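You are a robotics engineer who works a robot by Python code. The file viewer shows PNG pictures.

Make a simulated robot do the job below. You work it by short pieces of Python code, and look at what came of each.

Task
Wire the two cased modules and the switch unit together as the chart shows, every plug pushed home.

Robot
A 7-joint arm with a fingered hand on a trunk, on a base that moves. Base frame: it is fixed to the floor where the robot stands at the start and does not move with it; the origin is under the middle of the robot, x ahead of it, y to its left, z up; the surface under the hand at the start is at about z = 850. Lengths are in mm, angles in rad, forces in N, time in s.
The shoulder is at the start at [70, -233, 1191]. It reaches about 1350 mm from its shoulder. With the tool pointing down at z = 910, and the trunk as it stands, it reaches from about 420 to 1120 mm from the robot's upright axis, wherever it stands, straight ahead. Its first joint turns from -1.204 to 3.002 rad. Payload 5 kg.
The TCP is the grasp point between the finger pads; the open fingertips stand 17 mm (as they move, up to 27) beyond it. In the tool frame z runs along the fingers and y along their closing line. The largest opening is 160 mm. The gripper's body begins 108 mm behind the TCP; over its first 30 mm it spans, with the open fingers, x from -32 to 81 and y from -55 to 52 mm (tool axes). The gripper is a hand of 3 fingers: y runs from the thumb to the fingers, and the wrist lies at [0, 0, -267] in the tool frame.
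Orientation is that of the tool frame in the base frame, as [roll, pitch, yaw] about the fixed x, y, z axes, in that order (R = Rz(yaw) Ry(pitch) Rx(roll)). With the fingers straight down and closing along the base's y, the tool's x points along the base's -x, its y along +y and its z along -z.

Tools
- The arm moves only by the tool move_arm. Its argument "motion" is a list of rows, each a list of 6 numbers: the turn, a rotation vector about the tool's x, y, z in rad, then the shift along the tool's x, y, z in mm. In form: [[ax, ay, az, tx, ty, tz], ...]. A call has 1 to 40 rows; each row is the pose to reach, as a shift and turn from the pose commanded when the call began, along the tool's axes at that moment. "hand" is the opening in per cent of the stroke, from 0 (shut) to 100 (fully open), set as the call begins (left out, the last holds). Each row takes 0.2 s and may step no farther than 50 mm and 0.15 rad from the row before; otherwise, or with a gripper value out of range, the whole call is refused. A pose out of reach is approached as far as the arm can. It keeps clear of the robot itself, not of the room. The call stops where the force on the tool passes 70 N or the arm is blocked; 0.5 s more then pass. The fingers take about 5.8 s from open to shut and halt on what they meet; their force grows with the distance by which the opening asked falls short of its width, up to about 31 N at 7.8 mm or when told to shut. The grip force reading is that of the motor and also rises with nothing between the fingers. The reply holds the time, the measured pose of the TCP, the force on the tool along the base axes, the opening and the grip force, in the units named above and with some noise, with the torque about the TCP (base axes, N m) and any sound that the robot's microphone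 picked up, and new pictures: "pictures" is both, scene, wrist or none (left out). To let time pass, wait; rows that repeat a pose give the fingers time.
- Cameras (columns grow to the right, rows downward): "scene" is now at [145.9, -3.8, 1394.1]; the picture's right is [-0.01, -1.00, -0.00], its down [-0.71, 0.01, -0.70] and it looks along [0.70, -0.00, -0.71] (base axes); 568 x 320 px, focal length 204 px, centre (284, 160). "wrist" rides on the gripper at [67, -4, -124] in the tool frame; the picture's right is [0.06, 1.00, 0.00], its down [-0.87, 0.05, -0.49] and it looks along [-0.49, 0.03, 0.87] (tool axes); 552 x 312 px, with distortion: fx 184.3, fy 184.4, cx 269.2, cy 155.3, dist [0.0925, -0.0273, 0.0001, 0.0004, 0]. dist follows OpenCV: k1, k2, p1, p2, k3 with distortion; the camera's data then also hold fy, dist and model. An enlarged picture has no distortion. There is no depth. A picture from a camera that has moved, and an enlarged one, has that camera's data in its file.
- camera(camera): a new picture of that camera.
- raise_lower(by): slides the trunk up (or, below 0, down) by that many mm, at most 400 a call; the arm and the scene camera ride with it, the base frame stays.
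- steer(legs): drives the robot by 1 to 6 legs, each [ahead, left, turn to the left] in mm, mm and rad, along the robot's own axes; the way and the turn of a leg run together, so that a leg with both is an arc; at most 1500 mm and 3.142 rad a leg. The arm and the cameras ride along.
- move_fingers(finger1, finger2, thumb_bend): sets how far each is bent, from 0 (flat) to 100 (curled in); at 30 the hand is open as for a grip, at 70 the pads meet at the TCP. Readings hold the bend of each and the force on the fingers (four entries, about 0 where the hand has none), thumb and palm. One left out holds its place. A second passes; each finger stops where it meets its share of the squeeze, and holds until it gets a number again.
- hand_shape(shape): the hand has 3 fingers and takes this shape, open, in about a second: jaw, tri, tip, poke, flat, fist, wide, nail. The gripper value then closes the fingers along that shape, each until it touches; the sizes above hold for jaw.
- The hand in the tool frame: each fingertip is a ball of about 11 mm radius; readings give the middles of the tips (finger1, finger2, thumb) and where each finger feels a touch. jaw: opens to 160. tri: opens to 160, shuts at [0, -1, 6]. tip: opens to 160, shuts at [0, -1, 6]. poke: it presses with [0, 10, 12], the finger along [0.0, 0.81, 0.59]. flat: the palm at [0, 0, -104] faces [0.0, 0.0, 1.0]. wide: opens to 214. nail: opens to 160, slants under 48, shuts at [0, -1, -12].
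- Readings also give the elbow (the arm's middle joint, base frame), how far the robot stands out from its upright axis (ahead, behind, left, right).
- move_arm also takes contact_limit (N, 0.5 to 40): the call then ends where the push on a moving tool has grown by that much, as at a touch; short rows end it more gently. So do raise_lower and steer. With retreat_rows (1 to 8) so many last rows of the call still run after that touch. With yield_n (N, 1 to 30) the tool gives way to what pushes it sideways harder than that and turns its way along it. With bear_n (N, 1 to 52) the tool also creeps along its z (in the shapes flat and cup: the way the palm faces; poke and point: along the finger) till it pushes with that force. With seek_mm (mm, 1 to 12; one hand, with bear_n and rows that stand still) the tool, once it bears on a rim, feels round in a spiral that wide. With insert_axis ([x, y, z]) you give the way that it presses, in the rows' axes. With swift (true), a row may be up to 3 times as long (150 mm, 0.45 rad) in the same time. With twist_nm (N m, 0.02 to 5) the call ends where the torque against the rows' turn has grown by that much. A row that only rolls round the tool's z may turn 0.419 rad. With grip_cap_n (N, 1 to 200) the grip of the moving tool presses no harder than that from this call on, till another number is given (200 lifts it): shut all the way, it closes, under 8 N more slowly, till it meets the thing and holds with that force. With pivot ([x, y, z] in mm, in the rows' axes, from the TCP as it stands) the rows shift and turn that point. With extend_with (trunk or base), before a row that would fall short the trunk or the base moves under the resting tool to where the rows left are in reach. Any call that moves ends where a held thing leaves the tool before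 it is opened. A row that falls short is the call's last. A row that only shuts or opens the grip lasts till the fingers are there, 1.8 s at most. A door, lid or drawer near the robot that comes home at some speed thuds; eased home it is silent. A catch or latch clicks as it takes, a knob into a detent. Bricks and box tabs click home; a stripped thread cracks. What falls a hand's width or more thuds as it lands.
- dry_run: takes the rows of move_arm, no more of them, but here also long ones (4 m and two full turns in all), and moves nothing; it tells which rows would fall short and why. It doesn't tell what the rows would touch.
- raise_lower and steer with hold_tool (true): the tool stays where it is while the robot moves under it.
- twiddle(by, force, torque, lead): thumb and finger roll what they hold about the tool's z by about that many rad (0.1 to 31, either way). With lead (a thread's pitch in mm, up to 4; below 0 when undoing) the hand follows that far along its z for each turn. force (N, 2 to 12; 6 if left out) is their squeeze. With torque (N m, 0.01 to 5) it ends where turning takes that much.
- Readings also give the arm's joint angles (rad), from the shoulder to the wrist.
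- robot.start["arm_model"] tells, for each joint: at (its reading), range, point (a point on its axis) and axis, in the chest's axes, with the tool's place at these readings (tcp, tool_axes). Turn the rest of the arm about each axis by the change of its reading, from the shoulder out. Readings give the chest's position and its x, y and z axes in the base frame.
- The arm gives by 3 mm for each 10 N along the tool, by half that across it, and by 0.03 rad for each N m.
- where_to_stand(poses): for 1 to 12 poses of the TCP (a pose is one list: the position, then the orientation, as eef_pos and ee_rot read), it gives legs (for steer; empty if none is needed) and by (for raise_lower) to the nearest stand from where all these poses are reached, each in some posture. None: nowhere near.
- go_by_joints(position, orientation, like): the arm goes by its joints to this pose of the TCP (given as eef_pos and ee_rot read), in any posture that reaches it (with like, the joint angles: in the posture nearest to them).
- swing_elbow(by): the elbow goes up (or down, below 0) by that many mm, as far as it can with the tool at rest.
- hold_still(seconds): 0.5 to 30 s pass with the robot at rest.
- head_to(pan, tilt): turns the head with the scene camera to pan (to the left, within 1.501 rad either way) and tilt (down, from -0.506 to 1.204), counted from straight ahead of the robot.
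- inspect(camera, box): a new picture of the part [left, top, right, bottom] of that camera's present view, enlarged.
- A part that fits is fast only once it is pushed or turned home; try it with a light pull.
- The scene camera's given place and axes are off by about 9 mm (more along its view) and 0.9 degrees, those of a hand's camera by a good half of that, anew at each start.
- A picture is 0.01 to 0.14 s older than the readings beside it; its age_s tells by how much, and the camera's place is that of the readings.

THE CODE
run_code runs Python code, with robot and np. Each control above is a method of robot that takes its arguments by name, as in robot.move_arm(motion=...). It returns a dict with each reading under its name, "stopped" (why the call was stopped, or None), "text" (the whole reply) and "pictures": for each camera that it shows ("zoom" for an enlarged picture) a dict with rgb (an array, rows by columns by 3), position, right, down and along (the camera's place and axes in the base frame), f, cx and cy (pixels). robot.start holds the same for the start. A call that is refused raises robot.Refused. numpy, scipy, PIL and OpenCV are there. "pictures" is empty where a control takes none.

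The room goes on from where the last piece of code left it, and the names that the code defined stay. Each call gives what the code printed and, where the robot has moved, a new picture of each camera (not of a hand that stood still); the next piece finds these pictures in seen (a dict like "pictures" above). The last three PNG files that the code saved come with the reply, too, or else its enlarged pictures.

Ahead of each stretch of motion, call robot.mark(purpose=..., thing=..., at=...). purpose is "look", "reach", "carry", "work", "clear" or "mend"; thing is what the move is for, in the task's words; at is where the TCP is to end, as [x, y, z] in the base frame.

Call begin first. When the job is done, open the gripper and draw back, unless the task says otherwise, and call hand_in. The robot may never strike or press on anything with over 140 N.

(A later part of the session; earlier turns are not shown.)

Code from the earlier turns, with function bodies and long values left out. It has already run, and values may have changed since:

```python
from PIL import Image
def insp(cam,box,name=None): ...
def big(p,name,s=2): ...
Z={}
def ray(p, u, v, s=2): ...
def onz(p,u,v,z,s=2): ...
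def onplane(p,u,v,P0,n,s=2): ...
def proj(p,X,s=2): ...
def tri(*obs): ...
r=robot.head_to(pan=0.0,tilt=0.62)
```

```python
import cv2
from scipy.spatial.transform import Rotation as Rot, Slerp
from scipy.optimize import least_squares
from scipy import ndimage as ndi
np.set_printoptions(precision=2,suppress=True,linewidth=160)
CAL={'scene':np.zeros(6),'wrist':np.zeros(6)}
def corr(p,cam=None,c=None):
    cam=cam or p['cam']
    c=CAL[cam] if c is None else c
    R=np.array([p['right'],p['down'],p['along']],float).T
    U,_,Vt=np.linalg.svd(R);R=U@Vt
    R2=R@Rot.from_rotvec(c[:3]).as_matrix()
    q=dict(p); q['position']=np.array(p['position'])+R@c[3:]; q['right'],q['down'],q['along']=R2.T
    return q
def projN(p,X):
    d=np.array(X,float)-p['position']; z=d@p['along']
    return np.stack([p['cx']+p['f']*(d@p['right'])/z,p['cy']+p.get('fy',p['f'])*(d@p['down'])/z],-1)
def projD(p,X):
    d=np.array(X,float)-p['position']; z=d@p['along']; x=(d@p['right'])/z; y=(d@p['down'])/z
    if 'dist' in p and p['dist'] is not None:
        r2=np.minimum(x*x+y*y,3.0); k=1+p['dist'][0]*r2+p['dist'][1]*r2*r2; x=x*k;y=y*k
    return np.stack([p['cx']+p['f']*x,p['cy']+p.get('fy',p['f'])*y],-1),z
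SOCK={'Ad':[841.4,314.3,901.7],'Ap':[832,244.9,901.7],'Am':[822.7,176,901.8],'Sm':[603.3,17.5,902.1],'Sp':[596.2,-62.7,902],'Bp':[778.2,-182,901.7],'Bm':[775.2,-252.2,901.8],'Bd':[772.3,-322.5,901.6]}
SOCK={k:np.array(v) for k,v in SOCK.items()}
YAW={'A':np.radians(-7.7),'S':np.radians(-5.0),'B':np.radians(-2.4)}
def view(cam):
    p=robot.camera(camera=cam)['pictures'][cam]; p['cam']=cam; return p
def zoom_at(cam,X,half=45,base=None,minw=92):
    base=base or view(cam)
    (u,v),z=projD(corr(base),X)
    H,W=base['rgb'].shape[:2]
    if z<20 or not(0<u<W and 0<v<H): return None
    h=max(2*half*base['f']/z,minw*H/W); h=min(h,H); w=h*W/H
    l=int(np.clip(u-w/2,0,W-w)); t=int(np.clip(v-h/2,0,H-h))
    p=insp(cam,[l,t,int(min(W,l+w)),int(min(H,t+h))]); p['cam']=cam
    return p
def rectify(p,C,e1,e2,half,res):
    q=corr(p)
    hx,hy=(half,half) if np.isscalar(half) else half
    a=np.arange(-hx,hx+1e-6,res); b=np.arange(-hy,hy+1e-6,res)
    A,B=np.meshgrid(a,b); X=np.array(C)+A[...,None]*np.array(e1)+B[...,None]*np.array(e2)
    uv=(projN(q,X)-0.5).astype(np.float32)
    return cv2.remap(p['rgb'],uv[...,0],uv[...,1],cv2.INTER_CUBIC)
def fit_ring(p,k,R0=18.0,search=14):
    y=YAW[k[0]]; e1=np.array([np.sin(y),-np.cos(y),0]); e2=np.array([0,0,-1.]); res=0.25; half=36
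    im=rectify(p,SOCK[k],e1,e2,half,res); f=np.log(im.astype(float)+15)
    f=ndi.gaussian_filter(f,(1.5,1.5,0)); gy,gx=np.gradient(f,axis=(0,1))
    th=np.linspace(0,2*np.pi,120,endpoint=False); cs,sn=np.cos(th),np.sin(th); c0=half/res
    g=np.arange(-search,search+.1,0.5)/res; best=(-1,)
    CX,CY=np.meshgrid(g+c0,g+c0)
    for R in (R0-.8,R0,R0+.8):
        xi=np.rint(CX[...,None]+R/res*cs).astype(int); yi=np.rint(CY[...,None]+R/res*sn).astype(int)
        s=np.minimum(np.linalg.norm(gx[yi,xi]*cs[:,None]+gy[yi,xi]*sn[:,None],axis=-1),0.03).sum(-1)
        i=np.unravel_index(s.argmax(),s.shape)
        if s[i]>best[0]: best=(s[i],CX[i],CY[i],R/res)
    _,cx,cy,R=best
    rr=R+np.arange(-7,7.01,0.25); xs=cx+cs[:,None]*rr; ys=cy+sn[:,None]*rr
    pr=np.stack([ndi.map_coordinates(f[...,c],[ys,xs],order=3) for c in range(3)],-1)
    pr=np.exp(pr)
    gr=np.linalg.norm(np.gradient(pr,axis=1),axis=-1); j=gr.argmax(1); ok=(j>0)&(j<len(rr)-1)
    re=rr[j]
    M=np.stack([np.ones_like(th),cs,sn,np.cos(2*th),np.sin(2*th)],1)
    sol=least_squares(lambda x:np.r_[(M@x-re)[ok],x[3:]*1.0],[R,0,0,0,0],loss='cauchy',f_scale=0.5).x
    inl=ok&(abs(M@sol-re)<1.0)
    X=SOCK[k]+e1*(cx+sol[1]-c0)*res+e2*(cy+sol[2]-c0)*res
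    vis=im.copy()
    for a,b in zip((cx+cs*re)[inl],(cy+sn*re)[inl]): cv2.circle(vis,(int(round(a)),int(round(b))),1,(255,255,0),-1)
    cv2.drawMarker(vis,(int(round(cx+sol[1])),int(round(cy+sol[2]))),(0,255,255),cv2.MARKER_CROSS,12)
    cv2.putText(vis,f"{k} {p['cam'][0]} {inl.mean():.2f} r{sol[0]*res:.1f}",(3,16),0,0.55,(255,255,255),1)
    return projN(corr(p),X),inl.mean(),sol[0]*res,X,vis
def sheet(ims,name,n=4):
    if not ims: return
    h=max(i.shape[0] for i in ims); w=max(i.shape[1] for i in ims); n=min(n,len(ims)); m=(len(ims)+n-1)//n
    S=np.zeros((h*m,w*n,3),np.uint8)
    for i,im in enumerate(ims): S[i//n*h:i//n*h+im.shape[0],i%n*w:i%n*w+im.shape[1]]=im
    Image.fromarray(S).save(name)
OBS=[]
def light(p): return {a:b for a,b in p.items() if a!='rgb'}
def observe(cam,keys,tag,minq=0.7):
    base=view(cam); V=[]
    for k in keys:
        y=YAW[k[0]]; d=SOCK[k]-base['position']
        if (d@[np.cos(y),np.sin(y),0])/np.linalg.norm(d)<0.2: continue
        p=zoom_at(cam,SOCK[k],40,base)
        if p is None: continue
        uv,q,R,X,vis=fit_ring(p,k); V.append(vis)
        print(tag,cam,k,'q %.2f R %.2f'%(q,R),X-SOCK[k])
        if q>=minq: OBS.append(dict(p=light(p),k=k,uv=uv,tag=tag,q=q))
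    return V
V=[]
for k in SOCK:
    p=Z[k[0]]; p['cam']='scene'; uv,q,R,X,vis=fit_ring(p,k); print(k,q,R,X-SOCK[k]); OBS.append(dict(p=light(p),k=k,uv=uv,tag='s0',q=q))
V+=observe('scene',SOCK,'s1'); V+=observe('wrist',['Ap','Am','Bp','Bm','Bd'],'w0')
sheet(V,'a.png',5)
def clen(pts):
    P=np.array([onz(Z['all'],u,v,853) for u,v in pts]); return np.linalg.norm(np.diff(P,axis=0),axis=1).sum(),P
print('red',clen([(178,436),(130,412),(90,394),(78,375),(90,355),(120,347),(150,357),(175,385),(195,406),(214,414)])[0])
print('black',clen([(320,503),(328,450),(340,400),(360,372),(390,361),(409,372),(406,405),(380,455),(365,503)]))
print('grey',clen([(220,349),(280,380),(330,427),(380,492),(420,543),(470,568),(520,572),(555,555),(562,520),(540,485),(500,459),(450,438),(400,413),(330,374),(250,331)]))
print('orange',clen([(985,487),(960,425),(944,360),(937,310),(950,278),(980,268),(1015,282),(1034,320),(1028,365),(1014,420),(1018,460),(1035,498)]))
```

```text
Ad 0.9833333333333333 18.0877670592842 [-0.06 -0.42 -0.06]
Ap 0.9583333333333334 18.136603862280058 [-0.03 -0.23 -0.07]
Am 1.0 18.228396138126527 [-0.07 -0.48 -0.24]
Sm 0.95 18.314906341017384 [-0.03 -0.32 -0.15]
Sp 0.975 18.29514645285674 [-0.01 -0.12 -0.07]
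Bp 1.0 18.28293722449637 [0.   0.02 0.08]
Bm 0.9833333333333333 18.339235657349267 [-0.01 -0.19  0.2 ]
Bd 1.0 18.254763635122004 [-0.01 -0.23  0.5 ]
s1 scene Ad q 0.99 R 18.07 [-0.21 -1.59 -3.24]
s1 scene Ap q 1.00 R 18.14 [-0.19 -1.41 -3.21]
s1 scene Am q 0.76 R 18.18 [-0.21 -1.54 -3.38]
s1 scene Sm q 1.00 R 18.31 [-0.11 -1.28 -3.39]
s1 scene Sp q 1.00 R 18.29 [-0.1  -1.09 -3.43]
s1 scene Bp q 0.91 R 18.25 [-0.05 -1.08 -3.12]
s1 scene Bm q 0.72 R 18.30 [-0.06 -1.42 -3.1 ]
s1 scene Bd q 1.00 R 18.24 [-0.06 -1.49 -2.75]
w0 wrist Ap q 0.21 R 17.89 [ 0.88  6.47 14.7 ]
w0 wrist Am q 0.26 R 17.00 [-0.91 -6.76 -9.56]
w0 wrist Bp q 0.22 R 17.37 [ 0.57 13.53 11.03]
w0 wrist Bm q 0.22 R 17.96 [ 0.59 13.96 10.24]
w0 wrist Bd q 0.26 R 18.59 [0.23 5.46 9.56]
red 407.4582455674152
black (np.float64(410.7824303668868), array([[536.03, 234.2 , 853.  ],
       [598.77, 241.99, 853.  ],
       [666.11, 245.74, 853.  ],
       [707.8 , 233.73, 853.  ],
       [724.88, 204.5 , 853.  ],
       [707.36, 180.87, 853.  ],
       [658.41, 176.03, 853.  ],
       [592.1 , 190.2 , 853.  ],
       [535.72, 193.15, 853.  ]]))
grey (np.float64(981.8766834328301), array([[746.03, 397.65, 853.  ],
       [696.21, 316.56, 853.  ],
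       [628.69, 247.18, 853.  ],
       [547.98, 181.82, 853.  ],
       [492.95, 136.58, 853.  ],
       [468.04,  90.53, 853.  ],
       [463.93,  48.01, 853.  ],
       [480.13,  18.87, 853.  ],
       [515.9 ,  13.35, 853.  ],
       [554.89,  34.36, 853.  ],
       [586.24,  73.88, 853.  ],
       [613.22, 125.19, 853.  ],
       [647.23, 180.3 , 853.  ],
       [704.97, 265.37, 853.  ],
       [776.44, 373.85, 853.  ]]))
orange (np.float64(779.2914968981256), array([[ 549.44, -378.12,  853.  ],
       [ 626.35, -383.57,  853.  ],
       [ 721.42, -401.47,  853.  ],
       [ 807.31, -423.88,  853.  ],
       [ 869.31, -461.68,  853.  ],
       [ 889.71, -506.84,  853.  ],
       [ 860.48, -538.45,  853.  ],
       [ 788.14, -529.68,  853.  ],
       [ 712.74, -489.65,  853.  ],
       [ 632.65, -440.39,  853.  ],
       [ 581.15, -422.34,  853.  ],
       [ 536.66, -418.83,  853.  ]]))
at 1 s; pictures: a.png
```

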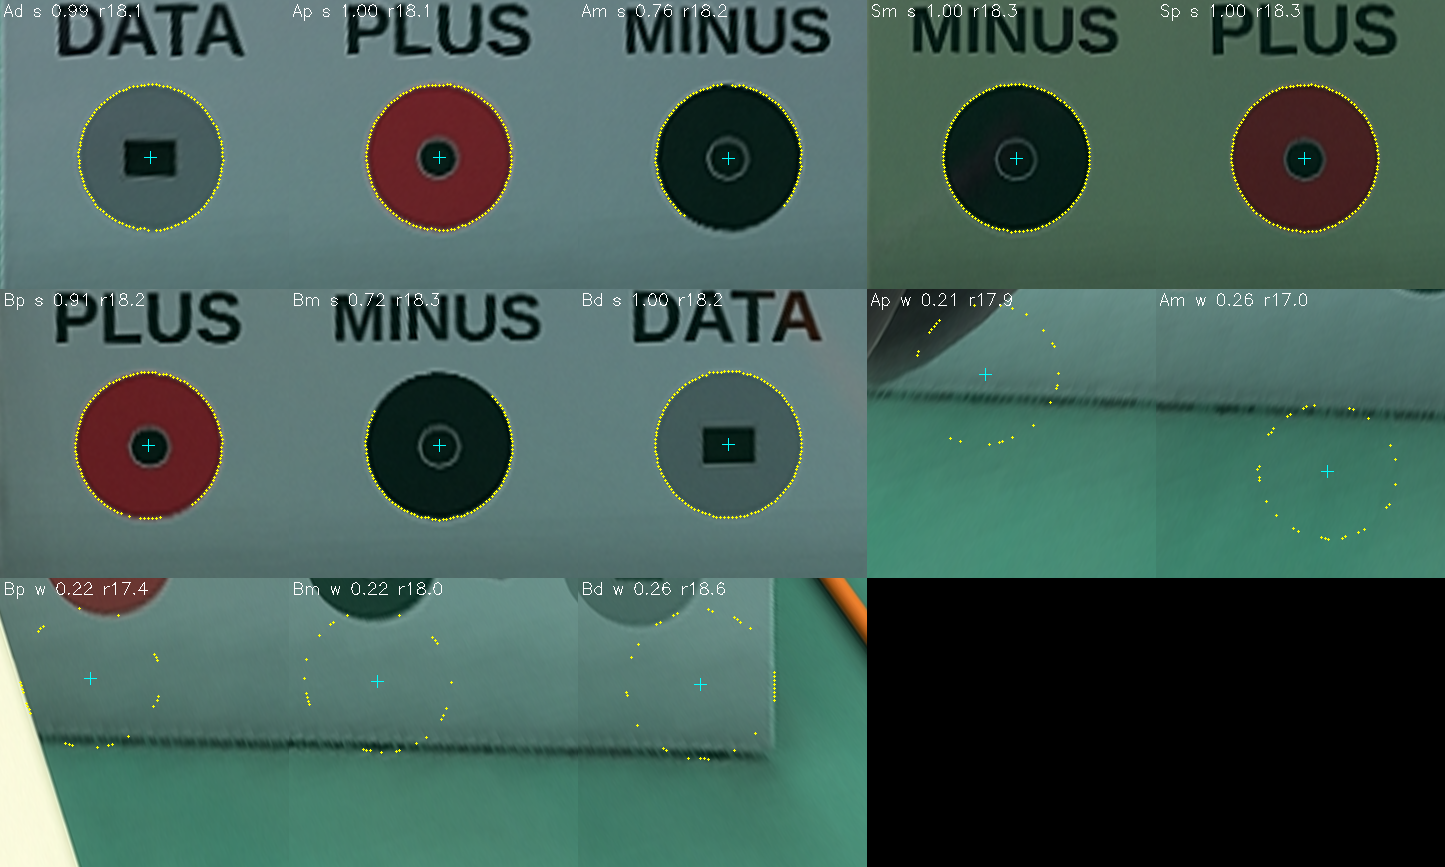

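```python
AM=robot.start['arm_model']
Q0=np.array(AM['at']); QR=np.array(AM['range']); JP=np.array(AM['point']); JA=np.array(AM['axis']); JA/=np.linalg.norm(JA,axis=1)[:,None]
last=r
def fk(q,st=None):
    st=st or last
    R=np.eye(3); t=np.zeros(3); pts=[]
    for i in range(7):
        pts.append(R@JP[i]+t)
        Ri=Rot.from_rotvec(JA[i]*(q[i]-Q0[i])).as_matrix(); ti=JP[i]-Ri@JP[i]
        t=R@ti+t; R=R@Ri
    C=np.array(st['chest axes']).T; c=np.array(st['chest position'])
    return C@(R@np.array(AM['tcp'])+t)+c, C@R@np.array(AM['tool_axes']).T, [C@p+c for p in pts]
print(fk(r['joint angles'])[:2], r['eef_pos'])
def Rof(r): return Rot.from_euler('xyz',r['ee_rot']).as_matrix()
RD=np.diag([-1.,1,-1])
def Rz(a): return Rot.from_euler('z',a,degrees=True).as_matrix()
def Ry(a): return Rot.from_euler('y',a,degrees=True).as_matrix()
def Rx(a): return Rot.from_euler('x',a,degrees=True).as_matrix()
def Rh(yaw,pitch): return Rz(yaw)@Ry(-pitch)@RD
def ik(P,R,q0,w=0.02):
    def f(q):
        p,Rq,_=fk(q); return np.r_[(p-P)/100,Rot.from_matrix(R.T@Rq).as_rotvec()*3,w*(q-q0)]
    s=least_squares(f,np.clip(q0,QR[:,0]+1e-3,QR[:,1]-1e-3),bounds=(QR[:,0],QR[:,1]))
    return s.x,np.linalg.norm(s.fun[:3])*100,np.linalg.norm(s.fun[3:6])/3
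for name,P,y in [('red a',[632,348,870],-107),('red a21',[632,348,870],-86),('red2 a',[600,370,870],235),('red1 a+',[632,348,870],253),('Bp',[750,-181,902],-2),('Sp',[570,-60,902],-5),('Ad',[815,318,902],-8),('K1',[507,232,870],180),('O',[515,-368,870],169),('G',[760,420,870],53),('high',[550,100,1390],-50),('high',[550,100,1390],100)]:
    for pit in (10,30):
        q0=Q0.copy(); q0[6]=np.clip(1.35-np.radians(y),-2.9,2.9)
        q,e,a=ik(np.array(P,float),Rh(y,pit),q0); print(name,pit,q,'%.1f %.3f'%(e,a),fk(q)[2][3])
```

```text
(array([ 670.98,   11.89, 1229.47]), array([[-1.,  0.,  0.],
       [ 0.,  1., -0.],
       [-0., -0., -1.]])) [676.9, 8.5, 1225.6]
red a 10 [ 1.85 -0.4  -1.97  1.05 -1.47  0.63  3.  ] 47.1 0.276 [ 557.89   18.56 1314.46]
red a 30 [ 1.91 -0.4  -2.06  1.14 -1.47  0.73  3.  ] 60.2 0.360 [ 550.22   17.12 1344.13]
red a21 10 [ 1.86 -0.39 -1.88  1.23 -1.47  0.42  3.  ] 13.4 0.072 [ 557.6    13.84 1324.77]
red a21 30 [ 1.93 -0.4  -1.97  1.31 -1.47  0.47  3.  ] 41.3 0.231 [ 545.49   18.47 1356.29]
red2 a 10 [ 1.93 -0.39 -1.94  1.33 -1.3   0.56 -2.42] 0.0 0.000 [ 547.93   13.67 1356.47]
red2 a 30 [ 1.88 -0.4  -1.95  1.23 -1.47  0.7  -2.57] 38.0 0.189 [ 553.18   18.82 1331.42]
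red1 a+ 10 [ 1.95 -0.38 -1.99  1.32 -1.28  0.55 -2.76] 0.0 0.000 [ 546.62    8.08 1368.14]
red1 a+ 30 [ 1.92 -0.4  -1.98  1.27 -1.47  0.6  -2.87] 39.8 0.204 [ 548.     18.33 1349.05]
Bp 10 [ 2.04  0.63 -2.1   1.98 -1.17  0.09  1.33] 0.0 0.000 [ 498.71 -537.73 1390.76]
Bp 30 [ 2.04  0.68 -2.11  2.18 -1.13 -0.36  1.47] 0.0 0.000 [ 487.42 -559.54 1379.88]
Sp 10 [ 2.04  0.46 -1.95  2.33 -1.22  0.03  1.91] 0.0 0.000 [ 538.98 -449.64 1413.94]
Sp 30 [ 2.06  0.3  -2.    2.5  -1.36 -0.35  2.24] 0.0 0.000 [ 560.08 -367.92 1432.32]
Ad 10 [ 1.94 -0.27 -2.04  1.19 -1.17  0.37  1.62] 0.0 0.000 [ 570.64  -49.05 1370.29]
Ad 30 [ 2.   -0.3  -2.07  1.4  -1.16  0.    1.84] 0.0 0.000 [ 556.03  -34.77 1393.88]
K1 10 [ 1.87 -0.03 -1.81  1.88 -1.18  0.38 -1.22] 0.0 0.000 [ 606.87 -180.71 1350.77]
K1 30 [ 1.77 -0.01 -1.81  1.69 -1.23  0.69 -1.41] 0.0 0.000 [ 620.96 -190.96 1296.09]
O 10 [ 2.13  1.08 -2.2   2.26 -1.37  0.29 -1.84] 0.0 0.000 [ 326.87 -714.77 1326.96]
O 30 [ 2.07  0.95 -2.26  2.04 -1.43  0.61 -2.03] 0.0 0.000 [ 387.21 -673.87 1337.8 ]
G 10 [ 1.86 -0.32 -1.96  1.17 -1.08  0.34  0.64] 0.0 0.000 [ 573.37  -22.64 1328.54]
G 30 [ 1.8  -0.12 -1.88  1.5  -0.85 -0.09  0.73] 0.0 0.000 [ 610.55 -129.02 1306.85]
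high 10 [ 2.78  0.07 -1.94  1.65 -1.47  1.05  2.21] 0.0 0.000 [ 282.64 -236.69 1712.79]
high 30 [ 2.93 -0.11 -2.04  1.7  -1.47  0.95  2.19] 0.0 0.000 [ 200.62 -139.74 1731.28]
high 10 [ 2.51  0.29 -1.63  1.69 -1.47  0.97 -0.24] 0.0 0.000 [ 394.68 -359.8  1633.35]
high 30 [ 2.29  0.51 -1.41  1.83 -1.21  0.87  0.03] 0.0 0.000 [ 448.64 -472.8  1531.6 ]
at 1 s; pictures: none, as the robot has not moved
```

```python
robot.mark(purpose='reach',thing='red lead, first plug',at=[635,350,870])
r=robot.hand_shape(shape='tip'); last=r
print(r['text'])
```

```text
time_s: 2.0
eef_pos: [676.9, 8.5, 1225.6]
ee_rot: [3.141, -0.004, -3.141]
force: [-0.2, -0.9, 0.0]
ft_torque: [-0.01, -0.01, 0.0]
finger_gap: 159.9
grasp_force: 0.0
shape: tip
bend: [30.0, 30.0, 30.0]
finger forces: [0.0, 0.1, 0.0, 0.1, 0.1, 0.0]
fingertips: [[13.9, 90.4, 7.3], [-15.1, 90.1, 7.4], [0.2, -92.3, 4.7]]
joint angles: [2.368, 0.314, -1.843, 1.728, -1.461, 0.74, 1.349]
elbow: [455.6, -370.3, 1573.5]
trunk travel left (down, up): [-581.0, 359.0]
robot x, y, heading: [0.8, 2.2, -0.003]
stands out: [738.0, 280.0, 280.0, 458.0]
chest position: [4.4, -2.4, 1191.3]
chest axes: [[1.0, 0.0, -0.0042], [0.0, 1.0, 0.0024], [0.0042, -0.0024, 1.0]]
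head pan, tilt: [-0.002, 0.621]
at 2 s; pictures: scene, wrist
```

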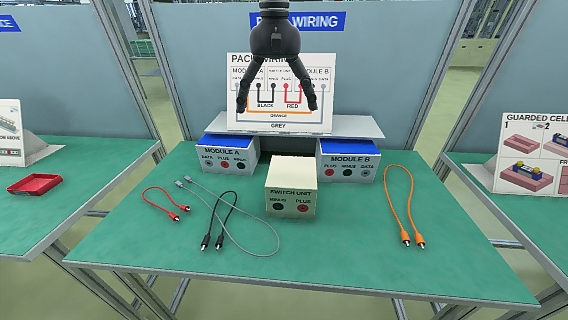

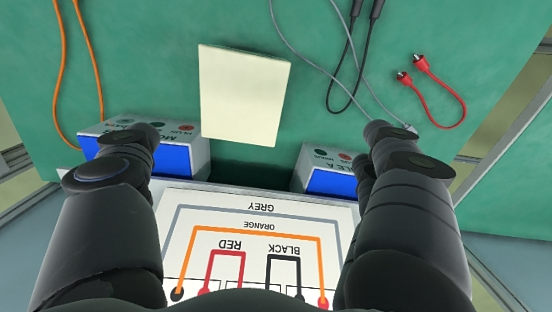

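```python
from scipy.interpolate import PchipInterpolator, CubicSpline
def Pof(r): return np.array(r['eef_pos'],float)
def to_rows(poses,P0=None,R0=None):
    P0=Pof(last) if P0 is None else P0; R0=Rof(last) if R0 is None else R0
    rows=[];prev=np.zeros(3)
    for P,R in poses:
        v=Rot.from_matrix(R0.T@R).as_rotvec(); n=np.linalg.norm(v)
        if n>1e-6:
            v2=v-2*np.pi*v/n
            if np.linalg.norm(v2-prev)<np.linalg.norm(v-prev): v=v2
        prev=v; rows.append([float(x) for x in np.r_[v,R0.T@(np.array(P)-P0)]])
    return rows
def path(wps,v=40,w=0.135,nmin=2,ramp=3,P0=None,R0=None):
    P0=Pof(last) if P0 is None else P0; R0=Rof(last) if R0 is None else R0
    Ps=[P0]+[np.array(p,float) for p,_ in wps]; Rs=[R0]+[R for _,R in wps]
    s=[0]
    for i in range(len(wps)):
        s.append(s[-1]+max(np.linalg.norm(Ps[i+1]-Ps[i])/v,Rot.from_matrix(Rs[i].T@Rs[i+1]).magnitude()/w,1e-3))
    fp=PchipInterpolator(s,np.array(Ps)); fr=Slerp(s,Rot.from_matrix(Rs))
    u=np.linspace(0,s[-1],600); PP=fp(u); RR=fr(np.clip(u,0,s[-1]))
    c=np.r_[0,np.cumsum(np.maximum(np.maximum(np.linalg.norm(np.diff(PP,axis=0),axis=1)/v,(RR[:-1].inv()*RR[1:]).magnitude()/w),1e-9))]
    n=nmin
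    while True:
        i=np.arange(n); sp=np.minimum(1,np.minimum(i+1,n-i)/(ramp+0.5))
        if sp.sum()>=c[-1]: break
        n+=1
    uu=np.clip(np.interp(np.cumsum(sp)/sp.sum()*c[-1],c,u),0,s[-1])
    return [(fp(x),fr(x).as_matrix()) for x in uu]
TIPS=[]
def show(r):
    e=Rot.from_matrix(Rof(r)@RD).as_euler('ZYX',degrees=True)
    print('t',r['time_s'],'P',r['eef_pos'],'ypr',e,'F',r['force'],'T',r['ft_torque'],'stop',r['stopped'])
    print('   gap',r['finger_gap'],'gf',r['grasp_force'],'bend',r['bend'],'ff',r['finger forces'],'tips',r['fingertips'])
    print('   q',r['joint angles'],'chest',r['chest position'],{k:v for k,v in r.items() if k not in robot.start})
def upd(r,quiet=False):
    global last
    last=r; TIPS.append((r['shape'],r['bend'],r['fingertips'],r['finger_gap'],r['grasp_force']))
    if not quiet: show(r)
    return r
def go(wps,v=40,w=0.135,nmin=2,ramp=3,dry=False,**kw):
    ps=path(wps,v,w,nmin,ramp)
    if dry:
        st=max(1,int(np.ceil(len(ps)/40))); print(len(ps),robot.dry_run(motion=to_rows(ps[::-1][::st][::-1]))['text']); return
    assert len(ps)<=40,len(ps)
    return upd(robot.move_arm(motion=to_rows(ps),**kw))
W=[([590,170,1100],Rh(28,0))]
go(W,dry=True)
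r=go(W,nmin=20,hand=21)
print(r['text'])
Z['h1']=zoom_at('scene',Pof(r)+[0,0,50],110); big(Z['h1'],'a.png')
p=insp('wrist',[0,0,552,312]); p['cam']='wrist'; Z['wf1']=p; big(p,'b.png')
```

```text
9 every row is in reach
fingertips at the last pose, as now bent (base frame): [[534.0, 244.0, 1094.0], [560.0, 258.0, 1094.0], [632.0, 91.0, 1096.0]]
t 6.9 P [588.8, 171.7, 1099.0] ypr [27.88 -0.11 -0.21] F [-0.1, -0.4, -0.1] T [0.02, 0.01, 0.0] stop None
   gap 33.5 gf 0.1 bend [62.0, 62.0, 62.0] ff [0.1, 0.0, 0.1, 0.0, 0.0, 0.0] tips [[15.7, 26.4, 5.4], [-14.6, 26.9, 5.1], [-0.2, -28.0, 5.0]]
   q [2.33, 0.084, -1.864, 1.874, -1.117, 0.648, 1.34] chest [4.5, -0.9, 1188.8] {"joints allow a turn about the tool's z of": [1.745, -4.712]}
time_s: 6.9
eef_pos: [588.8, 171.7, 1099.0]
ee_rot: [-3.138, 0.002, -2.655]
force: [-0.1, -0.4, -0.1]
ft_torque: [0.02, 0.01, 0.0]
finger_gap: 33.5
grasp_force: 0.1
shape: tip
bend: [62.0, 62.0, 62.0]
finger forces: [0.1, 0.0, 0.1, 0.0, 0.0, 0.0]
fingertips: [[15.7, 26.4, 5.4], [-14.6, 26.9, 5.1], [-0.2, -28.0, 5.0]]
joint angles: [2.33, 0.084, -1.864, 1.874, -1.117, 0.648, 1.34]
elbow: [482.8, -242.7, 1570.8]
joints allow a turn about the tool's z of: [1.745, -4.712]
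trunk travel left (down, up): [-581.0, 359.0]
robot x, y, heading: [0.8, 2.2, -0.003]
stands out: [649.0, 280.0, 280.0, 331.0]
chest position: [4.5, -0.9, 1188.8]
chest axes: [[1.0, 0.0, -0.004], [0.0, 1.0, 0.0013], [0.004, -0.0013, 1.0]]
head pan, tilt: [-0.002, 0.621]
at 7 s; pictures: scene, wrist, a.png, b.png
```

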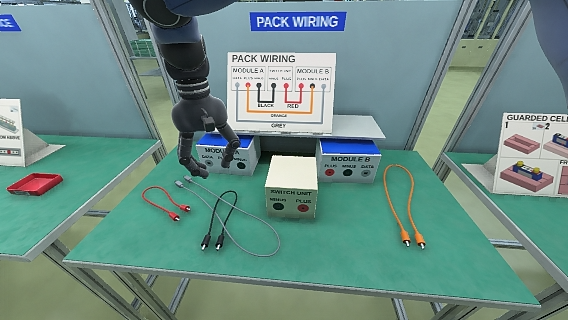

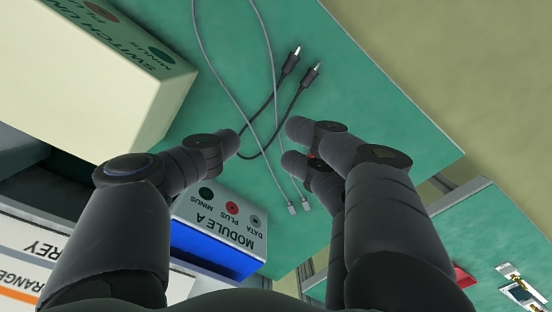

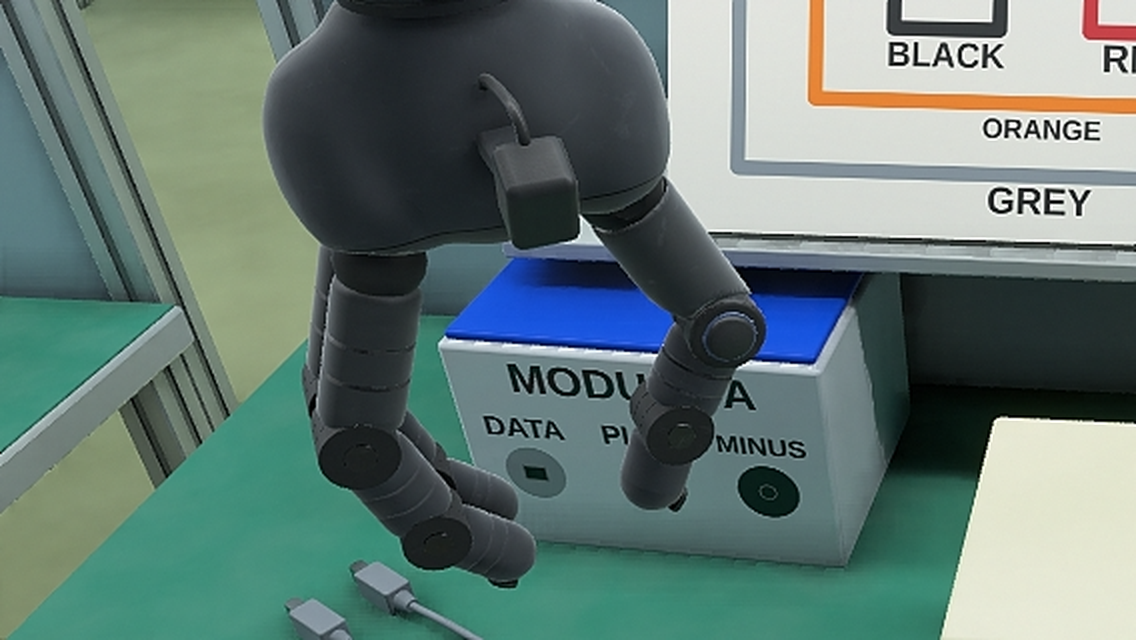

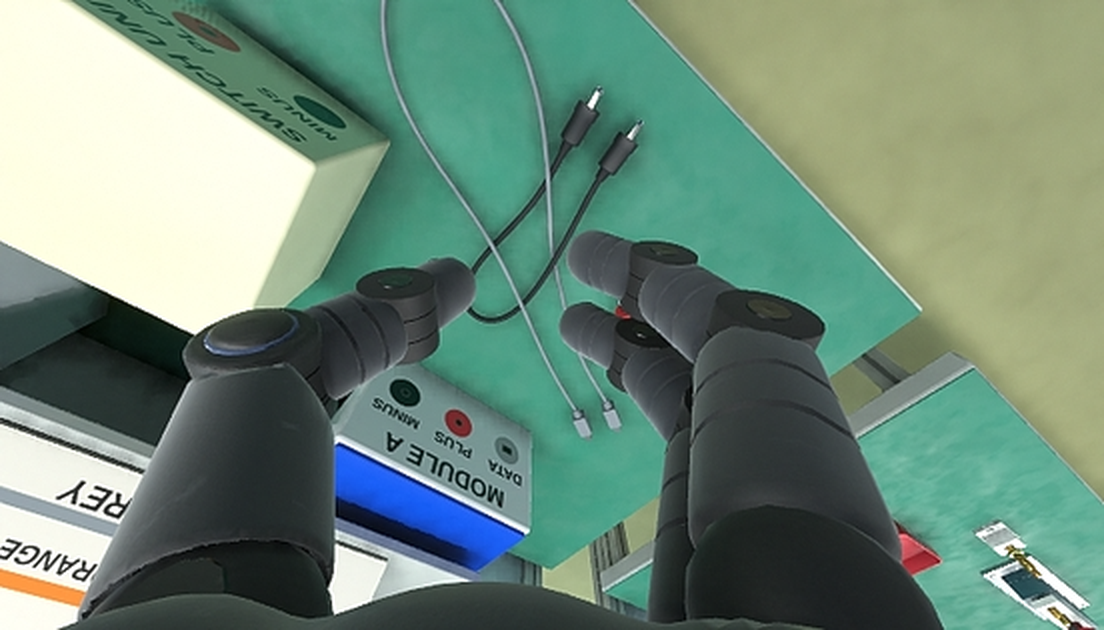

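```python
LM={}
def addm(p,k,u,v,tag,cam,sig=1.0):
    p['cam']=cam; OBS.append(dict(p=light(p),k=k,uv=np.array([u,v])/2.,tag=tag,q=0,sig=sig,man=True))
for p,k,u,v in [(Z['w2'],'Am',667,458),(Z['w2'],'Ap',751,474),(Z['w3'],'Bp',812,236),(Z['w3'],'Bm',634,217),(Z['w3'],'Bd',453,199)]: addm(p,k,u,v,'w0','wrist')
for k,u,v in [('Am',404,393),('Ap',458,423),('Ad',507,450),('Sm',321,113)]: addm(Z['wf1'],k,u,v,'w1','wrist')
# fingertips seen by the scene camera
FIX={}
def tipw(r,i): return Pof(r)+Rof(r)@np.array(r['fingertips'][i])
FIX['f1_0']=tipw(robot.start,0);FIX['th_0']=tipw(robot.start,2);FIX['f1_1']=tipw(last,0);FIX['th_1']=tipw(last,2)
addm(Z['top'],'f1_0',389,501,'s1','scene');addm(Z['top'],'th_0',717,489,'s1','scene')
addm(Z['h1'],'f1_1',505,551,'s2','scene');addm(Z['h1'],'th_1',651,480,'s2','scene')
POSE={}
def BA(verbose=True):
    ks=list(SOCK)+list(LM); tags=sorted({o['tag'] for o in OBS}); allp={**SOCK,**LM}
    x0=np.r_[CAL['scene'],CAL['wrist'],np.concatenate([allp[k] for k in ks]),np.concatenate([POSE.get(t,np.zeros(6)) for t in tags])]
    n=len(ks)
    Rn=[];
    for o in OBS:
        R=np.array([o['p']['right'],o['p']['down'],o['p']['along']],float).T;U,_,Vt=np.linalg.svd(R);Rn.append(U@Vt)
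    Rn=np.array(Rn); Pn=np.array([o['p']['position'] for o in OBS]); isw=np.array([o['p']['cam']=='wrist' for o in OBS])
    m=np.array([[(o['uv'][0]-o['p']['cx'])/o['p']['f'],(o['uv'][1]-o['p']['cy'])/o['p'].get('fy',o['p']['f'])] for o in OBS])
    sg=np.array([max(o.get('sig',0.5)/o['p']['f'],0.0005) for o in OBS])
    ti=np.array([tags.index(o['tag']) for o in OBS]); fk_=list(FIX); ki=np.array([(ks+fk_).index(o['k']) for o in OBS]); FX=np.array([FIX[k] for k in fk_])
    def rep(x):
        X=np.vstack([x[12:12+3*n].reshape(n,3),FX]); T=x[12+3*n:].reshape(-1,6)
        c=np.where(isw[:,None],x[6:12],x[:6])+T[ti]
        d=np.einsum('nji,nj->ni',Rn,X[ki]-Pn)-c[:,3:]
        d=Rot.from_rotvec(c[:,:3]).inv().apply(d)
        return (d[:,:2]/d[:,2:]-m),X,T
    def f(x):
        e,X,T=rep(x); e=e/sg[:,None]; e=e/np.sqrt(1+np.abs(e)/3)
        S=dict(zip(ks,X))
        ts=np.array([[.003]*3+[.5]*3 if t=='s0' else [.0007]*3+[.25]*3 for t in tags])
        pr=[x[:3]/.011,x[3:6]/7,x[6:9]/.007,x[9:12]/4,(T/ts).ravel(),(X[:8,2]-X[:8,2].mean())/.3,(S['Ad']+S['Am']-2*S['Ap'])/.2,(S['Bd']+S['Bp']-2*S['Bm'])/.2,[(np.linalg.norm(S['Ad']-S['Am'])-np.linalg.norm(S['Bd']-S['Bp']))/.2]]
        return np.concatenate([e.ravel()]+pr)
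    s=least_squares(f,x0,x_scale='jac'); x=s.x; sd=np.sqrt(np.diag(np.linalg.pinv(s.jac.T@s.jac)))
    CAL['scene'],CAL['wrist']=x[:6],x[6:12]; e,X,T=rep(x)
    for i,k in enumerate(ks): (SOCK if k in SOCK else LM)[k]=X[i]
    for t,v in zip(tags,T): POSE[t]=v
    for b,(l,rr) in {'A':('Ad','Am'),'S':('Sm','Sp'),'B':('Bp','Bd')}.items():
        d=SOCK[l]-SOCK[rr]; YAW[b]=np.arctan2(-d[0],d[1])
    print('cost',round(2*s.cost,1),'n',len(OBS),'yaw',{k:round(np.degrees(v),2) for k,v in YAW.items()})
    for c,j in (('scene',0),('wrist',6)): print(c,np.degrees(x[j:j+3]),x[j+3:j+6],'sd',np.degrees(sd[j:j+3]),sd[j+3:j+6])
    for i,k in enumerate(ks): print(k,X[i],sd[12+3*i:15+3*i])
    if verbose:
        for j,t in enumerate(tags): print(t,'rms mrad %.2f'%(1e3*np.sqrt((e[ti==j]**2).mean())),T[j,:3]*1e3,T[j,3:])
V=observe('scene',['Am','Sm','Sp','Bp','Bm','Bd'],'s2')
BA()
OBS[:]=[o for o in OBS if not(o.get('man') and o['tag'] in('w0','w1'))]
V=observe('wrist',['Ad','Ap','Am','Sm','Sp'],'w1',0.5)
for pk,k in [('w2','Am'),('w2','Ap'),('w3','Bp'),('w3','Bm'),('w3','Bd')]:
    uv,q,R,X,vis=fit_ring(Z[pk],k); print(k,q,R,X-SOCK[k]); V.append(vis); OBS.append(dict(p=light(Z[pk]),k=k,uv=uv,tag='w0',q=q))
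sheet(V,'a.png',5)
BA()
Z['k1']=zoom_at('wrist',[515,210,861],50); big(Z['k1'],'b.png')
```

```text
s2 scene Am q 1.00 R 18.20 [-0.2  -1.52 -3.33]
s2 scene Sm q 1.00 R 18.32 [-0.11 -1.26 -3.35]
s2 scene Sp q 1.00 R 18.29 [-0.09 -1.07 -3.36]
s2 scene Bp q 0.99 R 18.26 [-0.05 -1.08 -3.08]
s2 scene Bm q 1.00 R 18.33 [-0.06 -1.4  -3.01]
s2 scene Bd q 1.00 R 18.23 [-0.06 -1.48 -2.64]
cost 15.5 n 35 yaw {'A': np.float64(-8.5), 'S': np.float64(-5.74), 'B': np.float64(-2.89)}
scene [0.52 0.15 0.38] [  4.02 -10.77  13.95] sd [0.27 0.25 0.15] [2.58 2.53 1.76]
wrist [-0.32  0.05 -0.18] [ 4.07  2.41 -3.23] sd [0.32 0.25 0.24] [2.16 2.94 2.75]
Ad [871.23 309.1  902.26] [6.42 3.11 4.64]
Ap [860.8  239.22 902.29] [6.22 2.58 4.65]
Am [850.36 169.37 902.33] [6.05 2.1  4.67]
Sm [626.59  11.42 902.28] [3.87 0.76 4.65]
Sp [618.54 -68.68 902.3 ] [3.77 0.94 4.66]
Bp [ 801.49 -189.74  902.31] [5.19 2.15 4.64]
Bm [ 797.92 -260.31  902.31] [5.16 2.67 4.65]
Bd [ 794.36 -330.86  902.31] [5.16 3.24 4.67]
s0 rms mrad 0.04 [-0.19 -0.15  0.41] [ 0.03 -0.02  0.08]
s1 rms mrad 0.89 [ 0.06 -0.01 -0.02] [-0.01 -0.01 -0.03]
s2 rms mrad 0.12 [-0.01  0.03  0.03] [0.01 0.   0.02]
w0 rms mrad 0.44 [-0.09 -0.12 -0.05] [-0.03  0.03 -0.01]
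w1 rms mrad 2.29 [0.04 0.13 0.02] [ 0.04 -0.02  0.  ]
w1 wrist Ad q 1.00 R 18.23 [-0.11 -0.72 -0.98]
w1 wrist Ap q 1.00 R 18.25 [-0.14 -0.93 -0.8 ]
w1 wrist Am q 1.00 R 18.29 [-0.11 -0.76 -0.48]
w1 wrist Sm q 1.00 R 17.86 [0.03 0.32 2.79]
w1 wrist Sp q 1.00 R 17.76 [0.2  2.   3.69]
Am 0.43333333333333335 17.99954173081327 [0.01 0.05 0.31]
Ap 0.55 17.98719457626918 [-0.01 -0.05  0.09]
Bp 0.9583333333333334 18.028245367370975 [0.04 0.72 0.48]
Bm 0.6 17.629882869013365 [0.08 1.54 0.09]
Bd 0.9666666666666667 18.0973372311517 [0.07 1.34 0.74]
cost 19.6 n 36 yaw {'A': np.float64(-8.3), 'S': np.float64(-5.49), 'B': np.float64(-2.83)}
scene [0.49 0.05 0.33] [  4.94 -11.21  14.56] sd [0.2  0.21 0.12] [2.08 1.99 1.5 ]
wrist [-0.43 -0.09 -0.24] [ 6.    3.33 -2.1 ] sd [0.19 0.19 0.2 ] [1.24 2.2  2.1 ]
Ad [874.42 311.32 899.53] [4.33 2.25 2.94]
Ap [864.18 241.05 899.53] [4.15 1.93 2.97]
Am [853.93 170.83 899.54] [4.01 1.65 3.01]
Sm [629.25  11.64 899.57] [2.49 0.7  2.97]
Sp [621.51 -68.83 899.46] [2.41 0.71 2.96]
Bp [ 805.34 -190.03  899.52] [3.22 1.51 2.96]
Bm [ 801.83 -260.94  899.55] [3.21 1.79 2.98]
Bd [ 798.32 -331.86  899.59] [3.25 2.13 3.02]
s0 rms mrad 0.06 [-0.19  0.02  0.1 ] [ 0.04 -0.02  0.07]
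s1 rms mrad 0.89 [ 0.05 -0.02 -0.02] [-0.01 -0.02 -0.02]
s2 rms mrad 0.10 [-0.    0.02  0.04] [0.   0.01 0.02]
w0 rms mrad 0.52 [-0.07 -0.2  -0.17] [-0.05  0.02 -0.02]
w1 rms mrad 0.10 [-0.01  0.19  0.13] [ 0.08 -0.01  0.01]
at 7 s; pictures: a.png, b.png
```

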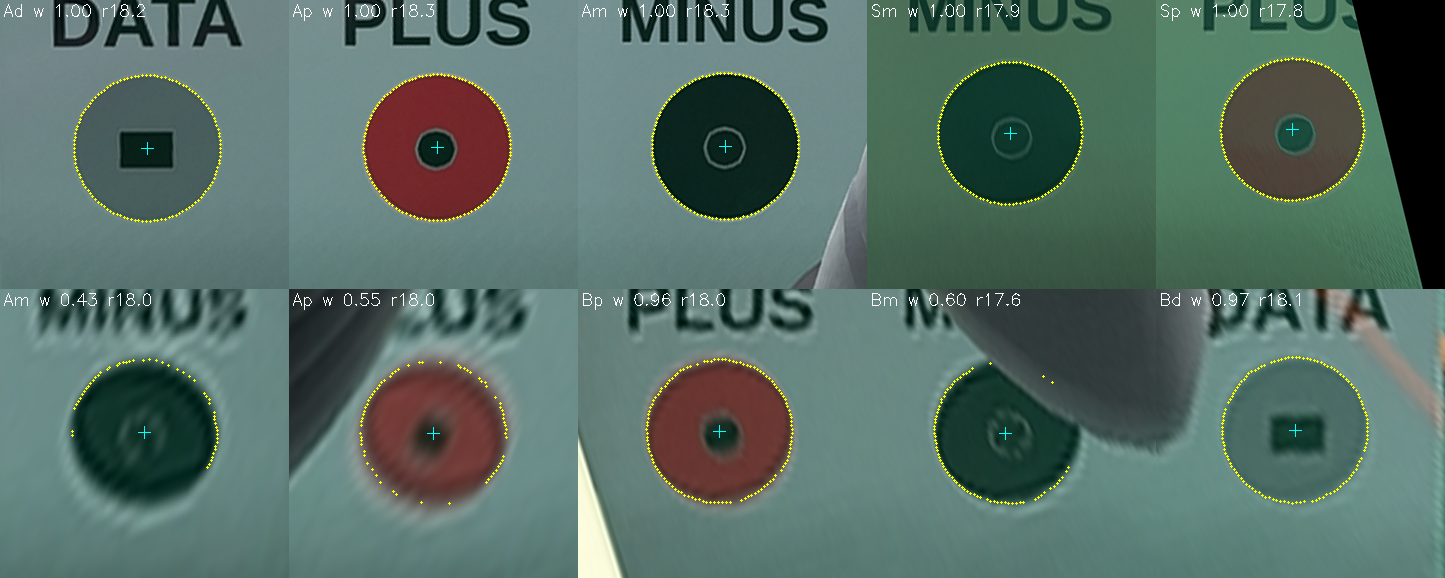

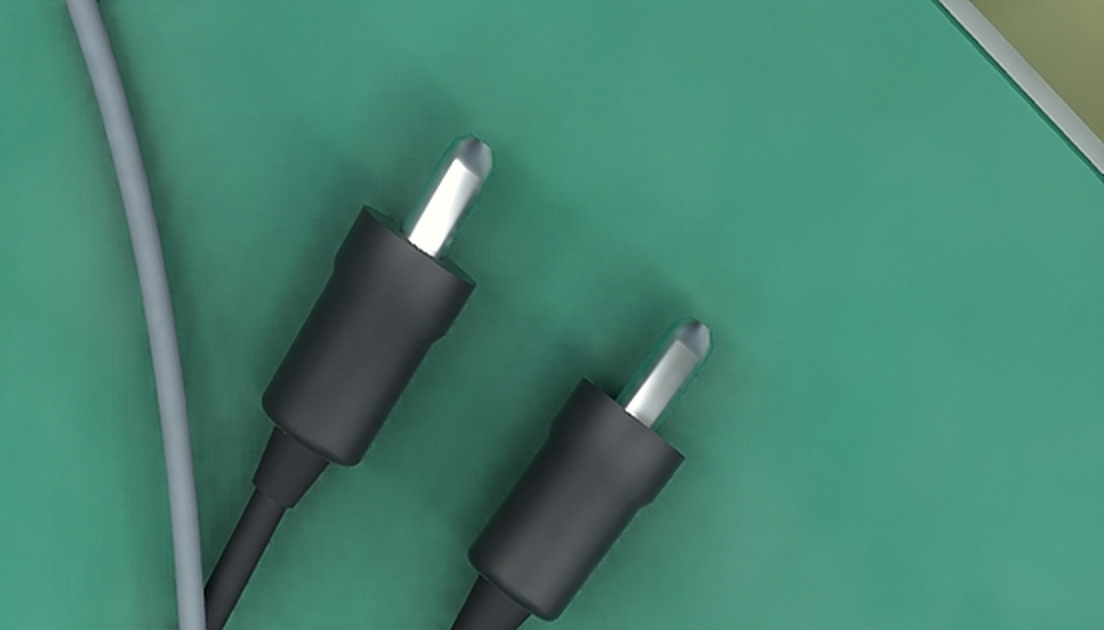

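```python
for k in ['left','black','orange','A','S','B','g','h','all','top','h1']: Z[k]['cam']='scene'
for k in ['w1','w2','w3','wf1','k1']: Z[k]['cam']='wrist'
def grid(im,half,res,step=10,lab=None,col=(255,255,0)):
    hx,hy=(half,half) if np.isscalar(half) else half
    im=im.copy(); ov=im.copy()
    for a in np.arange(-(hx//step)*step,hx+.1,step):
        x=int(round((a+hx)/res)); cv2.line(ov,(x,0),(x,im.shape[0]),col if a else (0,255,255),1)
    for a in np.arange(-(hy//step)*step,hy+.1,step):
        y=int(round((a+hy)/res)); cv2.line(ov,(0,y),(im.shape[1],y),col if a else (0,255,255),1)
    im=cv2.addWeighted(im,.65,ov,.35,0)
    for a in np.arange(-(hx//step)*step,hx+.1,step): cv2.putText(im,'%d'%a,(int((a+hx)/res)+2,12),0,0.4,(255,255,255),1)
    for a in np.arange(-(hy//step)*step,hy+.1,step): cv2.putText(im,'%d'%(-a),(2,int((a+hy)/res)-2),0,0.4,(255,255,255),1)
    return im
def topv(p,C,yaw,half=(50,30),res=0.125):
    R=Rz(yaw); return grid(rectify(p,C,R[:,0],-R[:,1],half,res),half,res)
C={k:corr(Z[k]) for k in Z}
for k,pts in {'A':((252,517),(842,565)),'S':((337,553),(842,584)),'B':((147,570),(795,584))}.items():
    y=YAW[k]; print(k,[onplane(C[k],*q,SOCK[k+'p'],[np.cos(y),np.sin(y),0]) for q in pts])
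print('S corner',tri((C['S'],337,553),(C['wf1'],389,143)),tri((C['S'],304,228),(C['wf1'],313,165),(C['w2'],558,144)))
print('K tips',tri((C['black'],406,469),(C['k1'],476,137)),tri((C['black'],259,473),(C['k1'],698,321)))
# shelf front edge
o,d1=ray(C['all'],280,141);_,d2=ray(C['all'],953,163);n=np.cross(d1,d2)
print('shelf',[onplane(C['w2'],u,v,o,n) for u,v in [(70,544),(560,600),(820,627)]])
R=Rof(last);P=Pof(last)
for nm,a,b in [('th PIP',(728,338),(250,332)),('th DIP',(680,436),(396,282)),('f1 PIP',(354,457),(768,310)),('f1 DIP',(436,546),(665,253))]:
    X,e=tri((C['h1'],*a),(C['wf1'],*b)); print(nm,R.T@(X-P),e)
for nm,a,x in [('th nail',(679,510),0),('f1 nail',(517,584),15.7),('f1 ball bottom',(505,581),15.7),('th PIP',(728,338),17),('th DIP',(680,436),13),('f1 PIP',(354,457),29),('f1 DIP',(436,546),28)]:
    print(nm,R.T@(onplane(C['h1'],*a,P+R[:,0]*x,R[:,0])-P))
ZT=848
K2c=onz(C['k1'],420,246,ZT+11); print(K2c)
sheet([topv(Z['k1'],K2c,178,(55,30))],'a.png')
p=insp('wrist',[170,90,370,200]); p['cam']='wrist'; Z['tips']=p
im=cv2.resize(p['rgb'],None,fx=2,fy=2,interpolation=cv2.INTER_CUBIC)
def drawball(im,q,X,rad=11,s=2,col=(0,255,255)):
    d=X-q['position'];D=np.linalg.norm(d);d/=D;e1=np.cross(d,[.3,.2,1]);e1/=np.linalg.norm(e1);e2=np.cross(d,e1)
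    t=np.linspace(0,2*np.pi,40)[:,None]; pts=projN(q,X+(np.cos(t)*e1+np.sin(t)*e2)*rad/np.sqrt(1-(rad/D)**2))*s
    cv2.polylines(im,[np.rint(pts).astype(np.int32)],True,col,1,cv2.LINE_AA)
for i in range(3): drawball(im,corr(p),tipw(last,i)); drawball(im,p,tipw(last,i),col=(255,0,0))
Image.fromarray(im).save('b.png')
Z['h2']=zoom_at('scene',Pof(last)+[0,0,15],40); big(Z['h2'],'c.png')
```

```text
A [array([879.92, 349.03, 847.75]), array([848.01, 130.19, 847.81])]
S [array([633.01,  50.65, 847.77]), array([ 617.68, -108.7 ,  847.82])]
B [array([ 807.33, -149.87,  847.89]), array([ 796.41, -370.38,  847.61])]
S corner (array([637.77,  50.27, 843.27]), [1.1, 1.1]) (array([634.21,  50.5 , 984.02]), [0.4, 0.7, 0.6])
K tips (array([502.76, 184.67, 862.17]), [0.8, 0.8]) (array([504.37, 229.15, 858.31]), [0.6, 0.6])
shelf [array([ 867.04, -221.6 , 1029.08]), array([ 889.48,   78.33, 1031.55]), array([ 898.22,  246.73, 1034.87])]
th PIP [ 11.7  -61.47 -51.54] [0.1, 0.1]
th DIP [  9.22 -39.46 -16.31] [0.1, 0.1]
f1 PIP [ 23.26  59.03 -49.28] [1.6, 1.6]
f1 DIP [21.72 45.94 -8.87] [0.3, 0.3]
th nail [ -0.   -35.45  21.37]
f1 nail [15.7  25.81 20.22]
f1 ball bottom [15.7  29.22 17.45]
th PIP [ 17.   -60.25 -54.62]
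th DIP [ 13.   -38.89 -18.88]
f1 PIP [ 29.    59.72 -54.2 ]
f1 DIP [ 28.    46.07 -13.51]
[518.95 185.57 859.  ]
at 7 s; pictures: a.png, b.png, c.png
```

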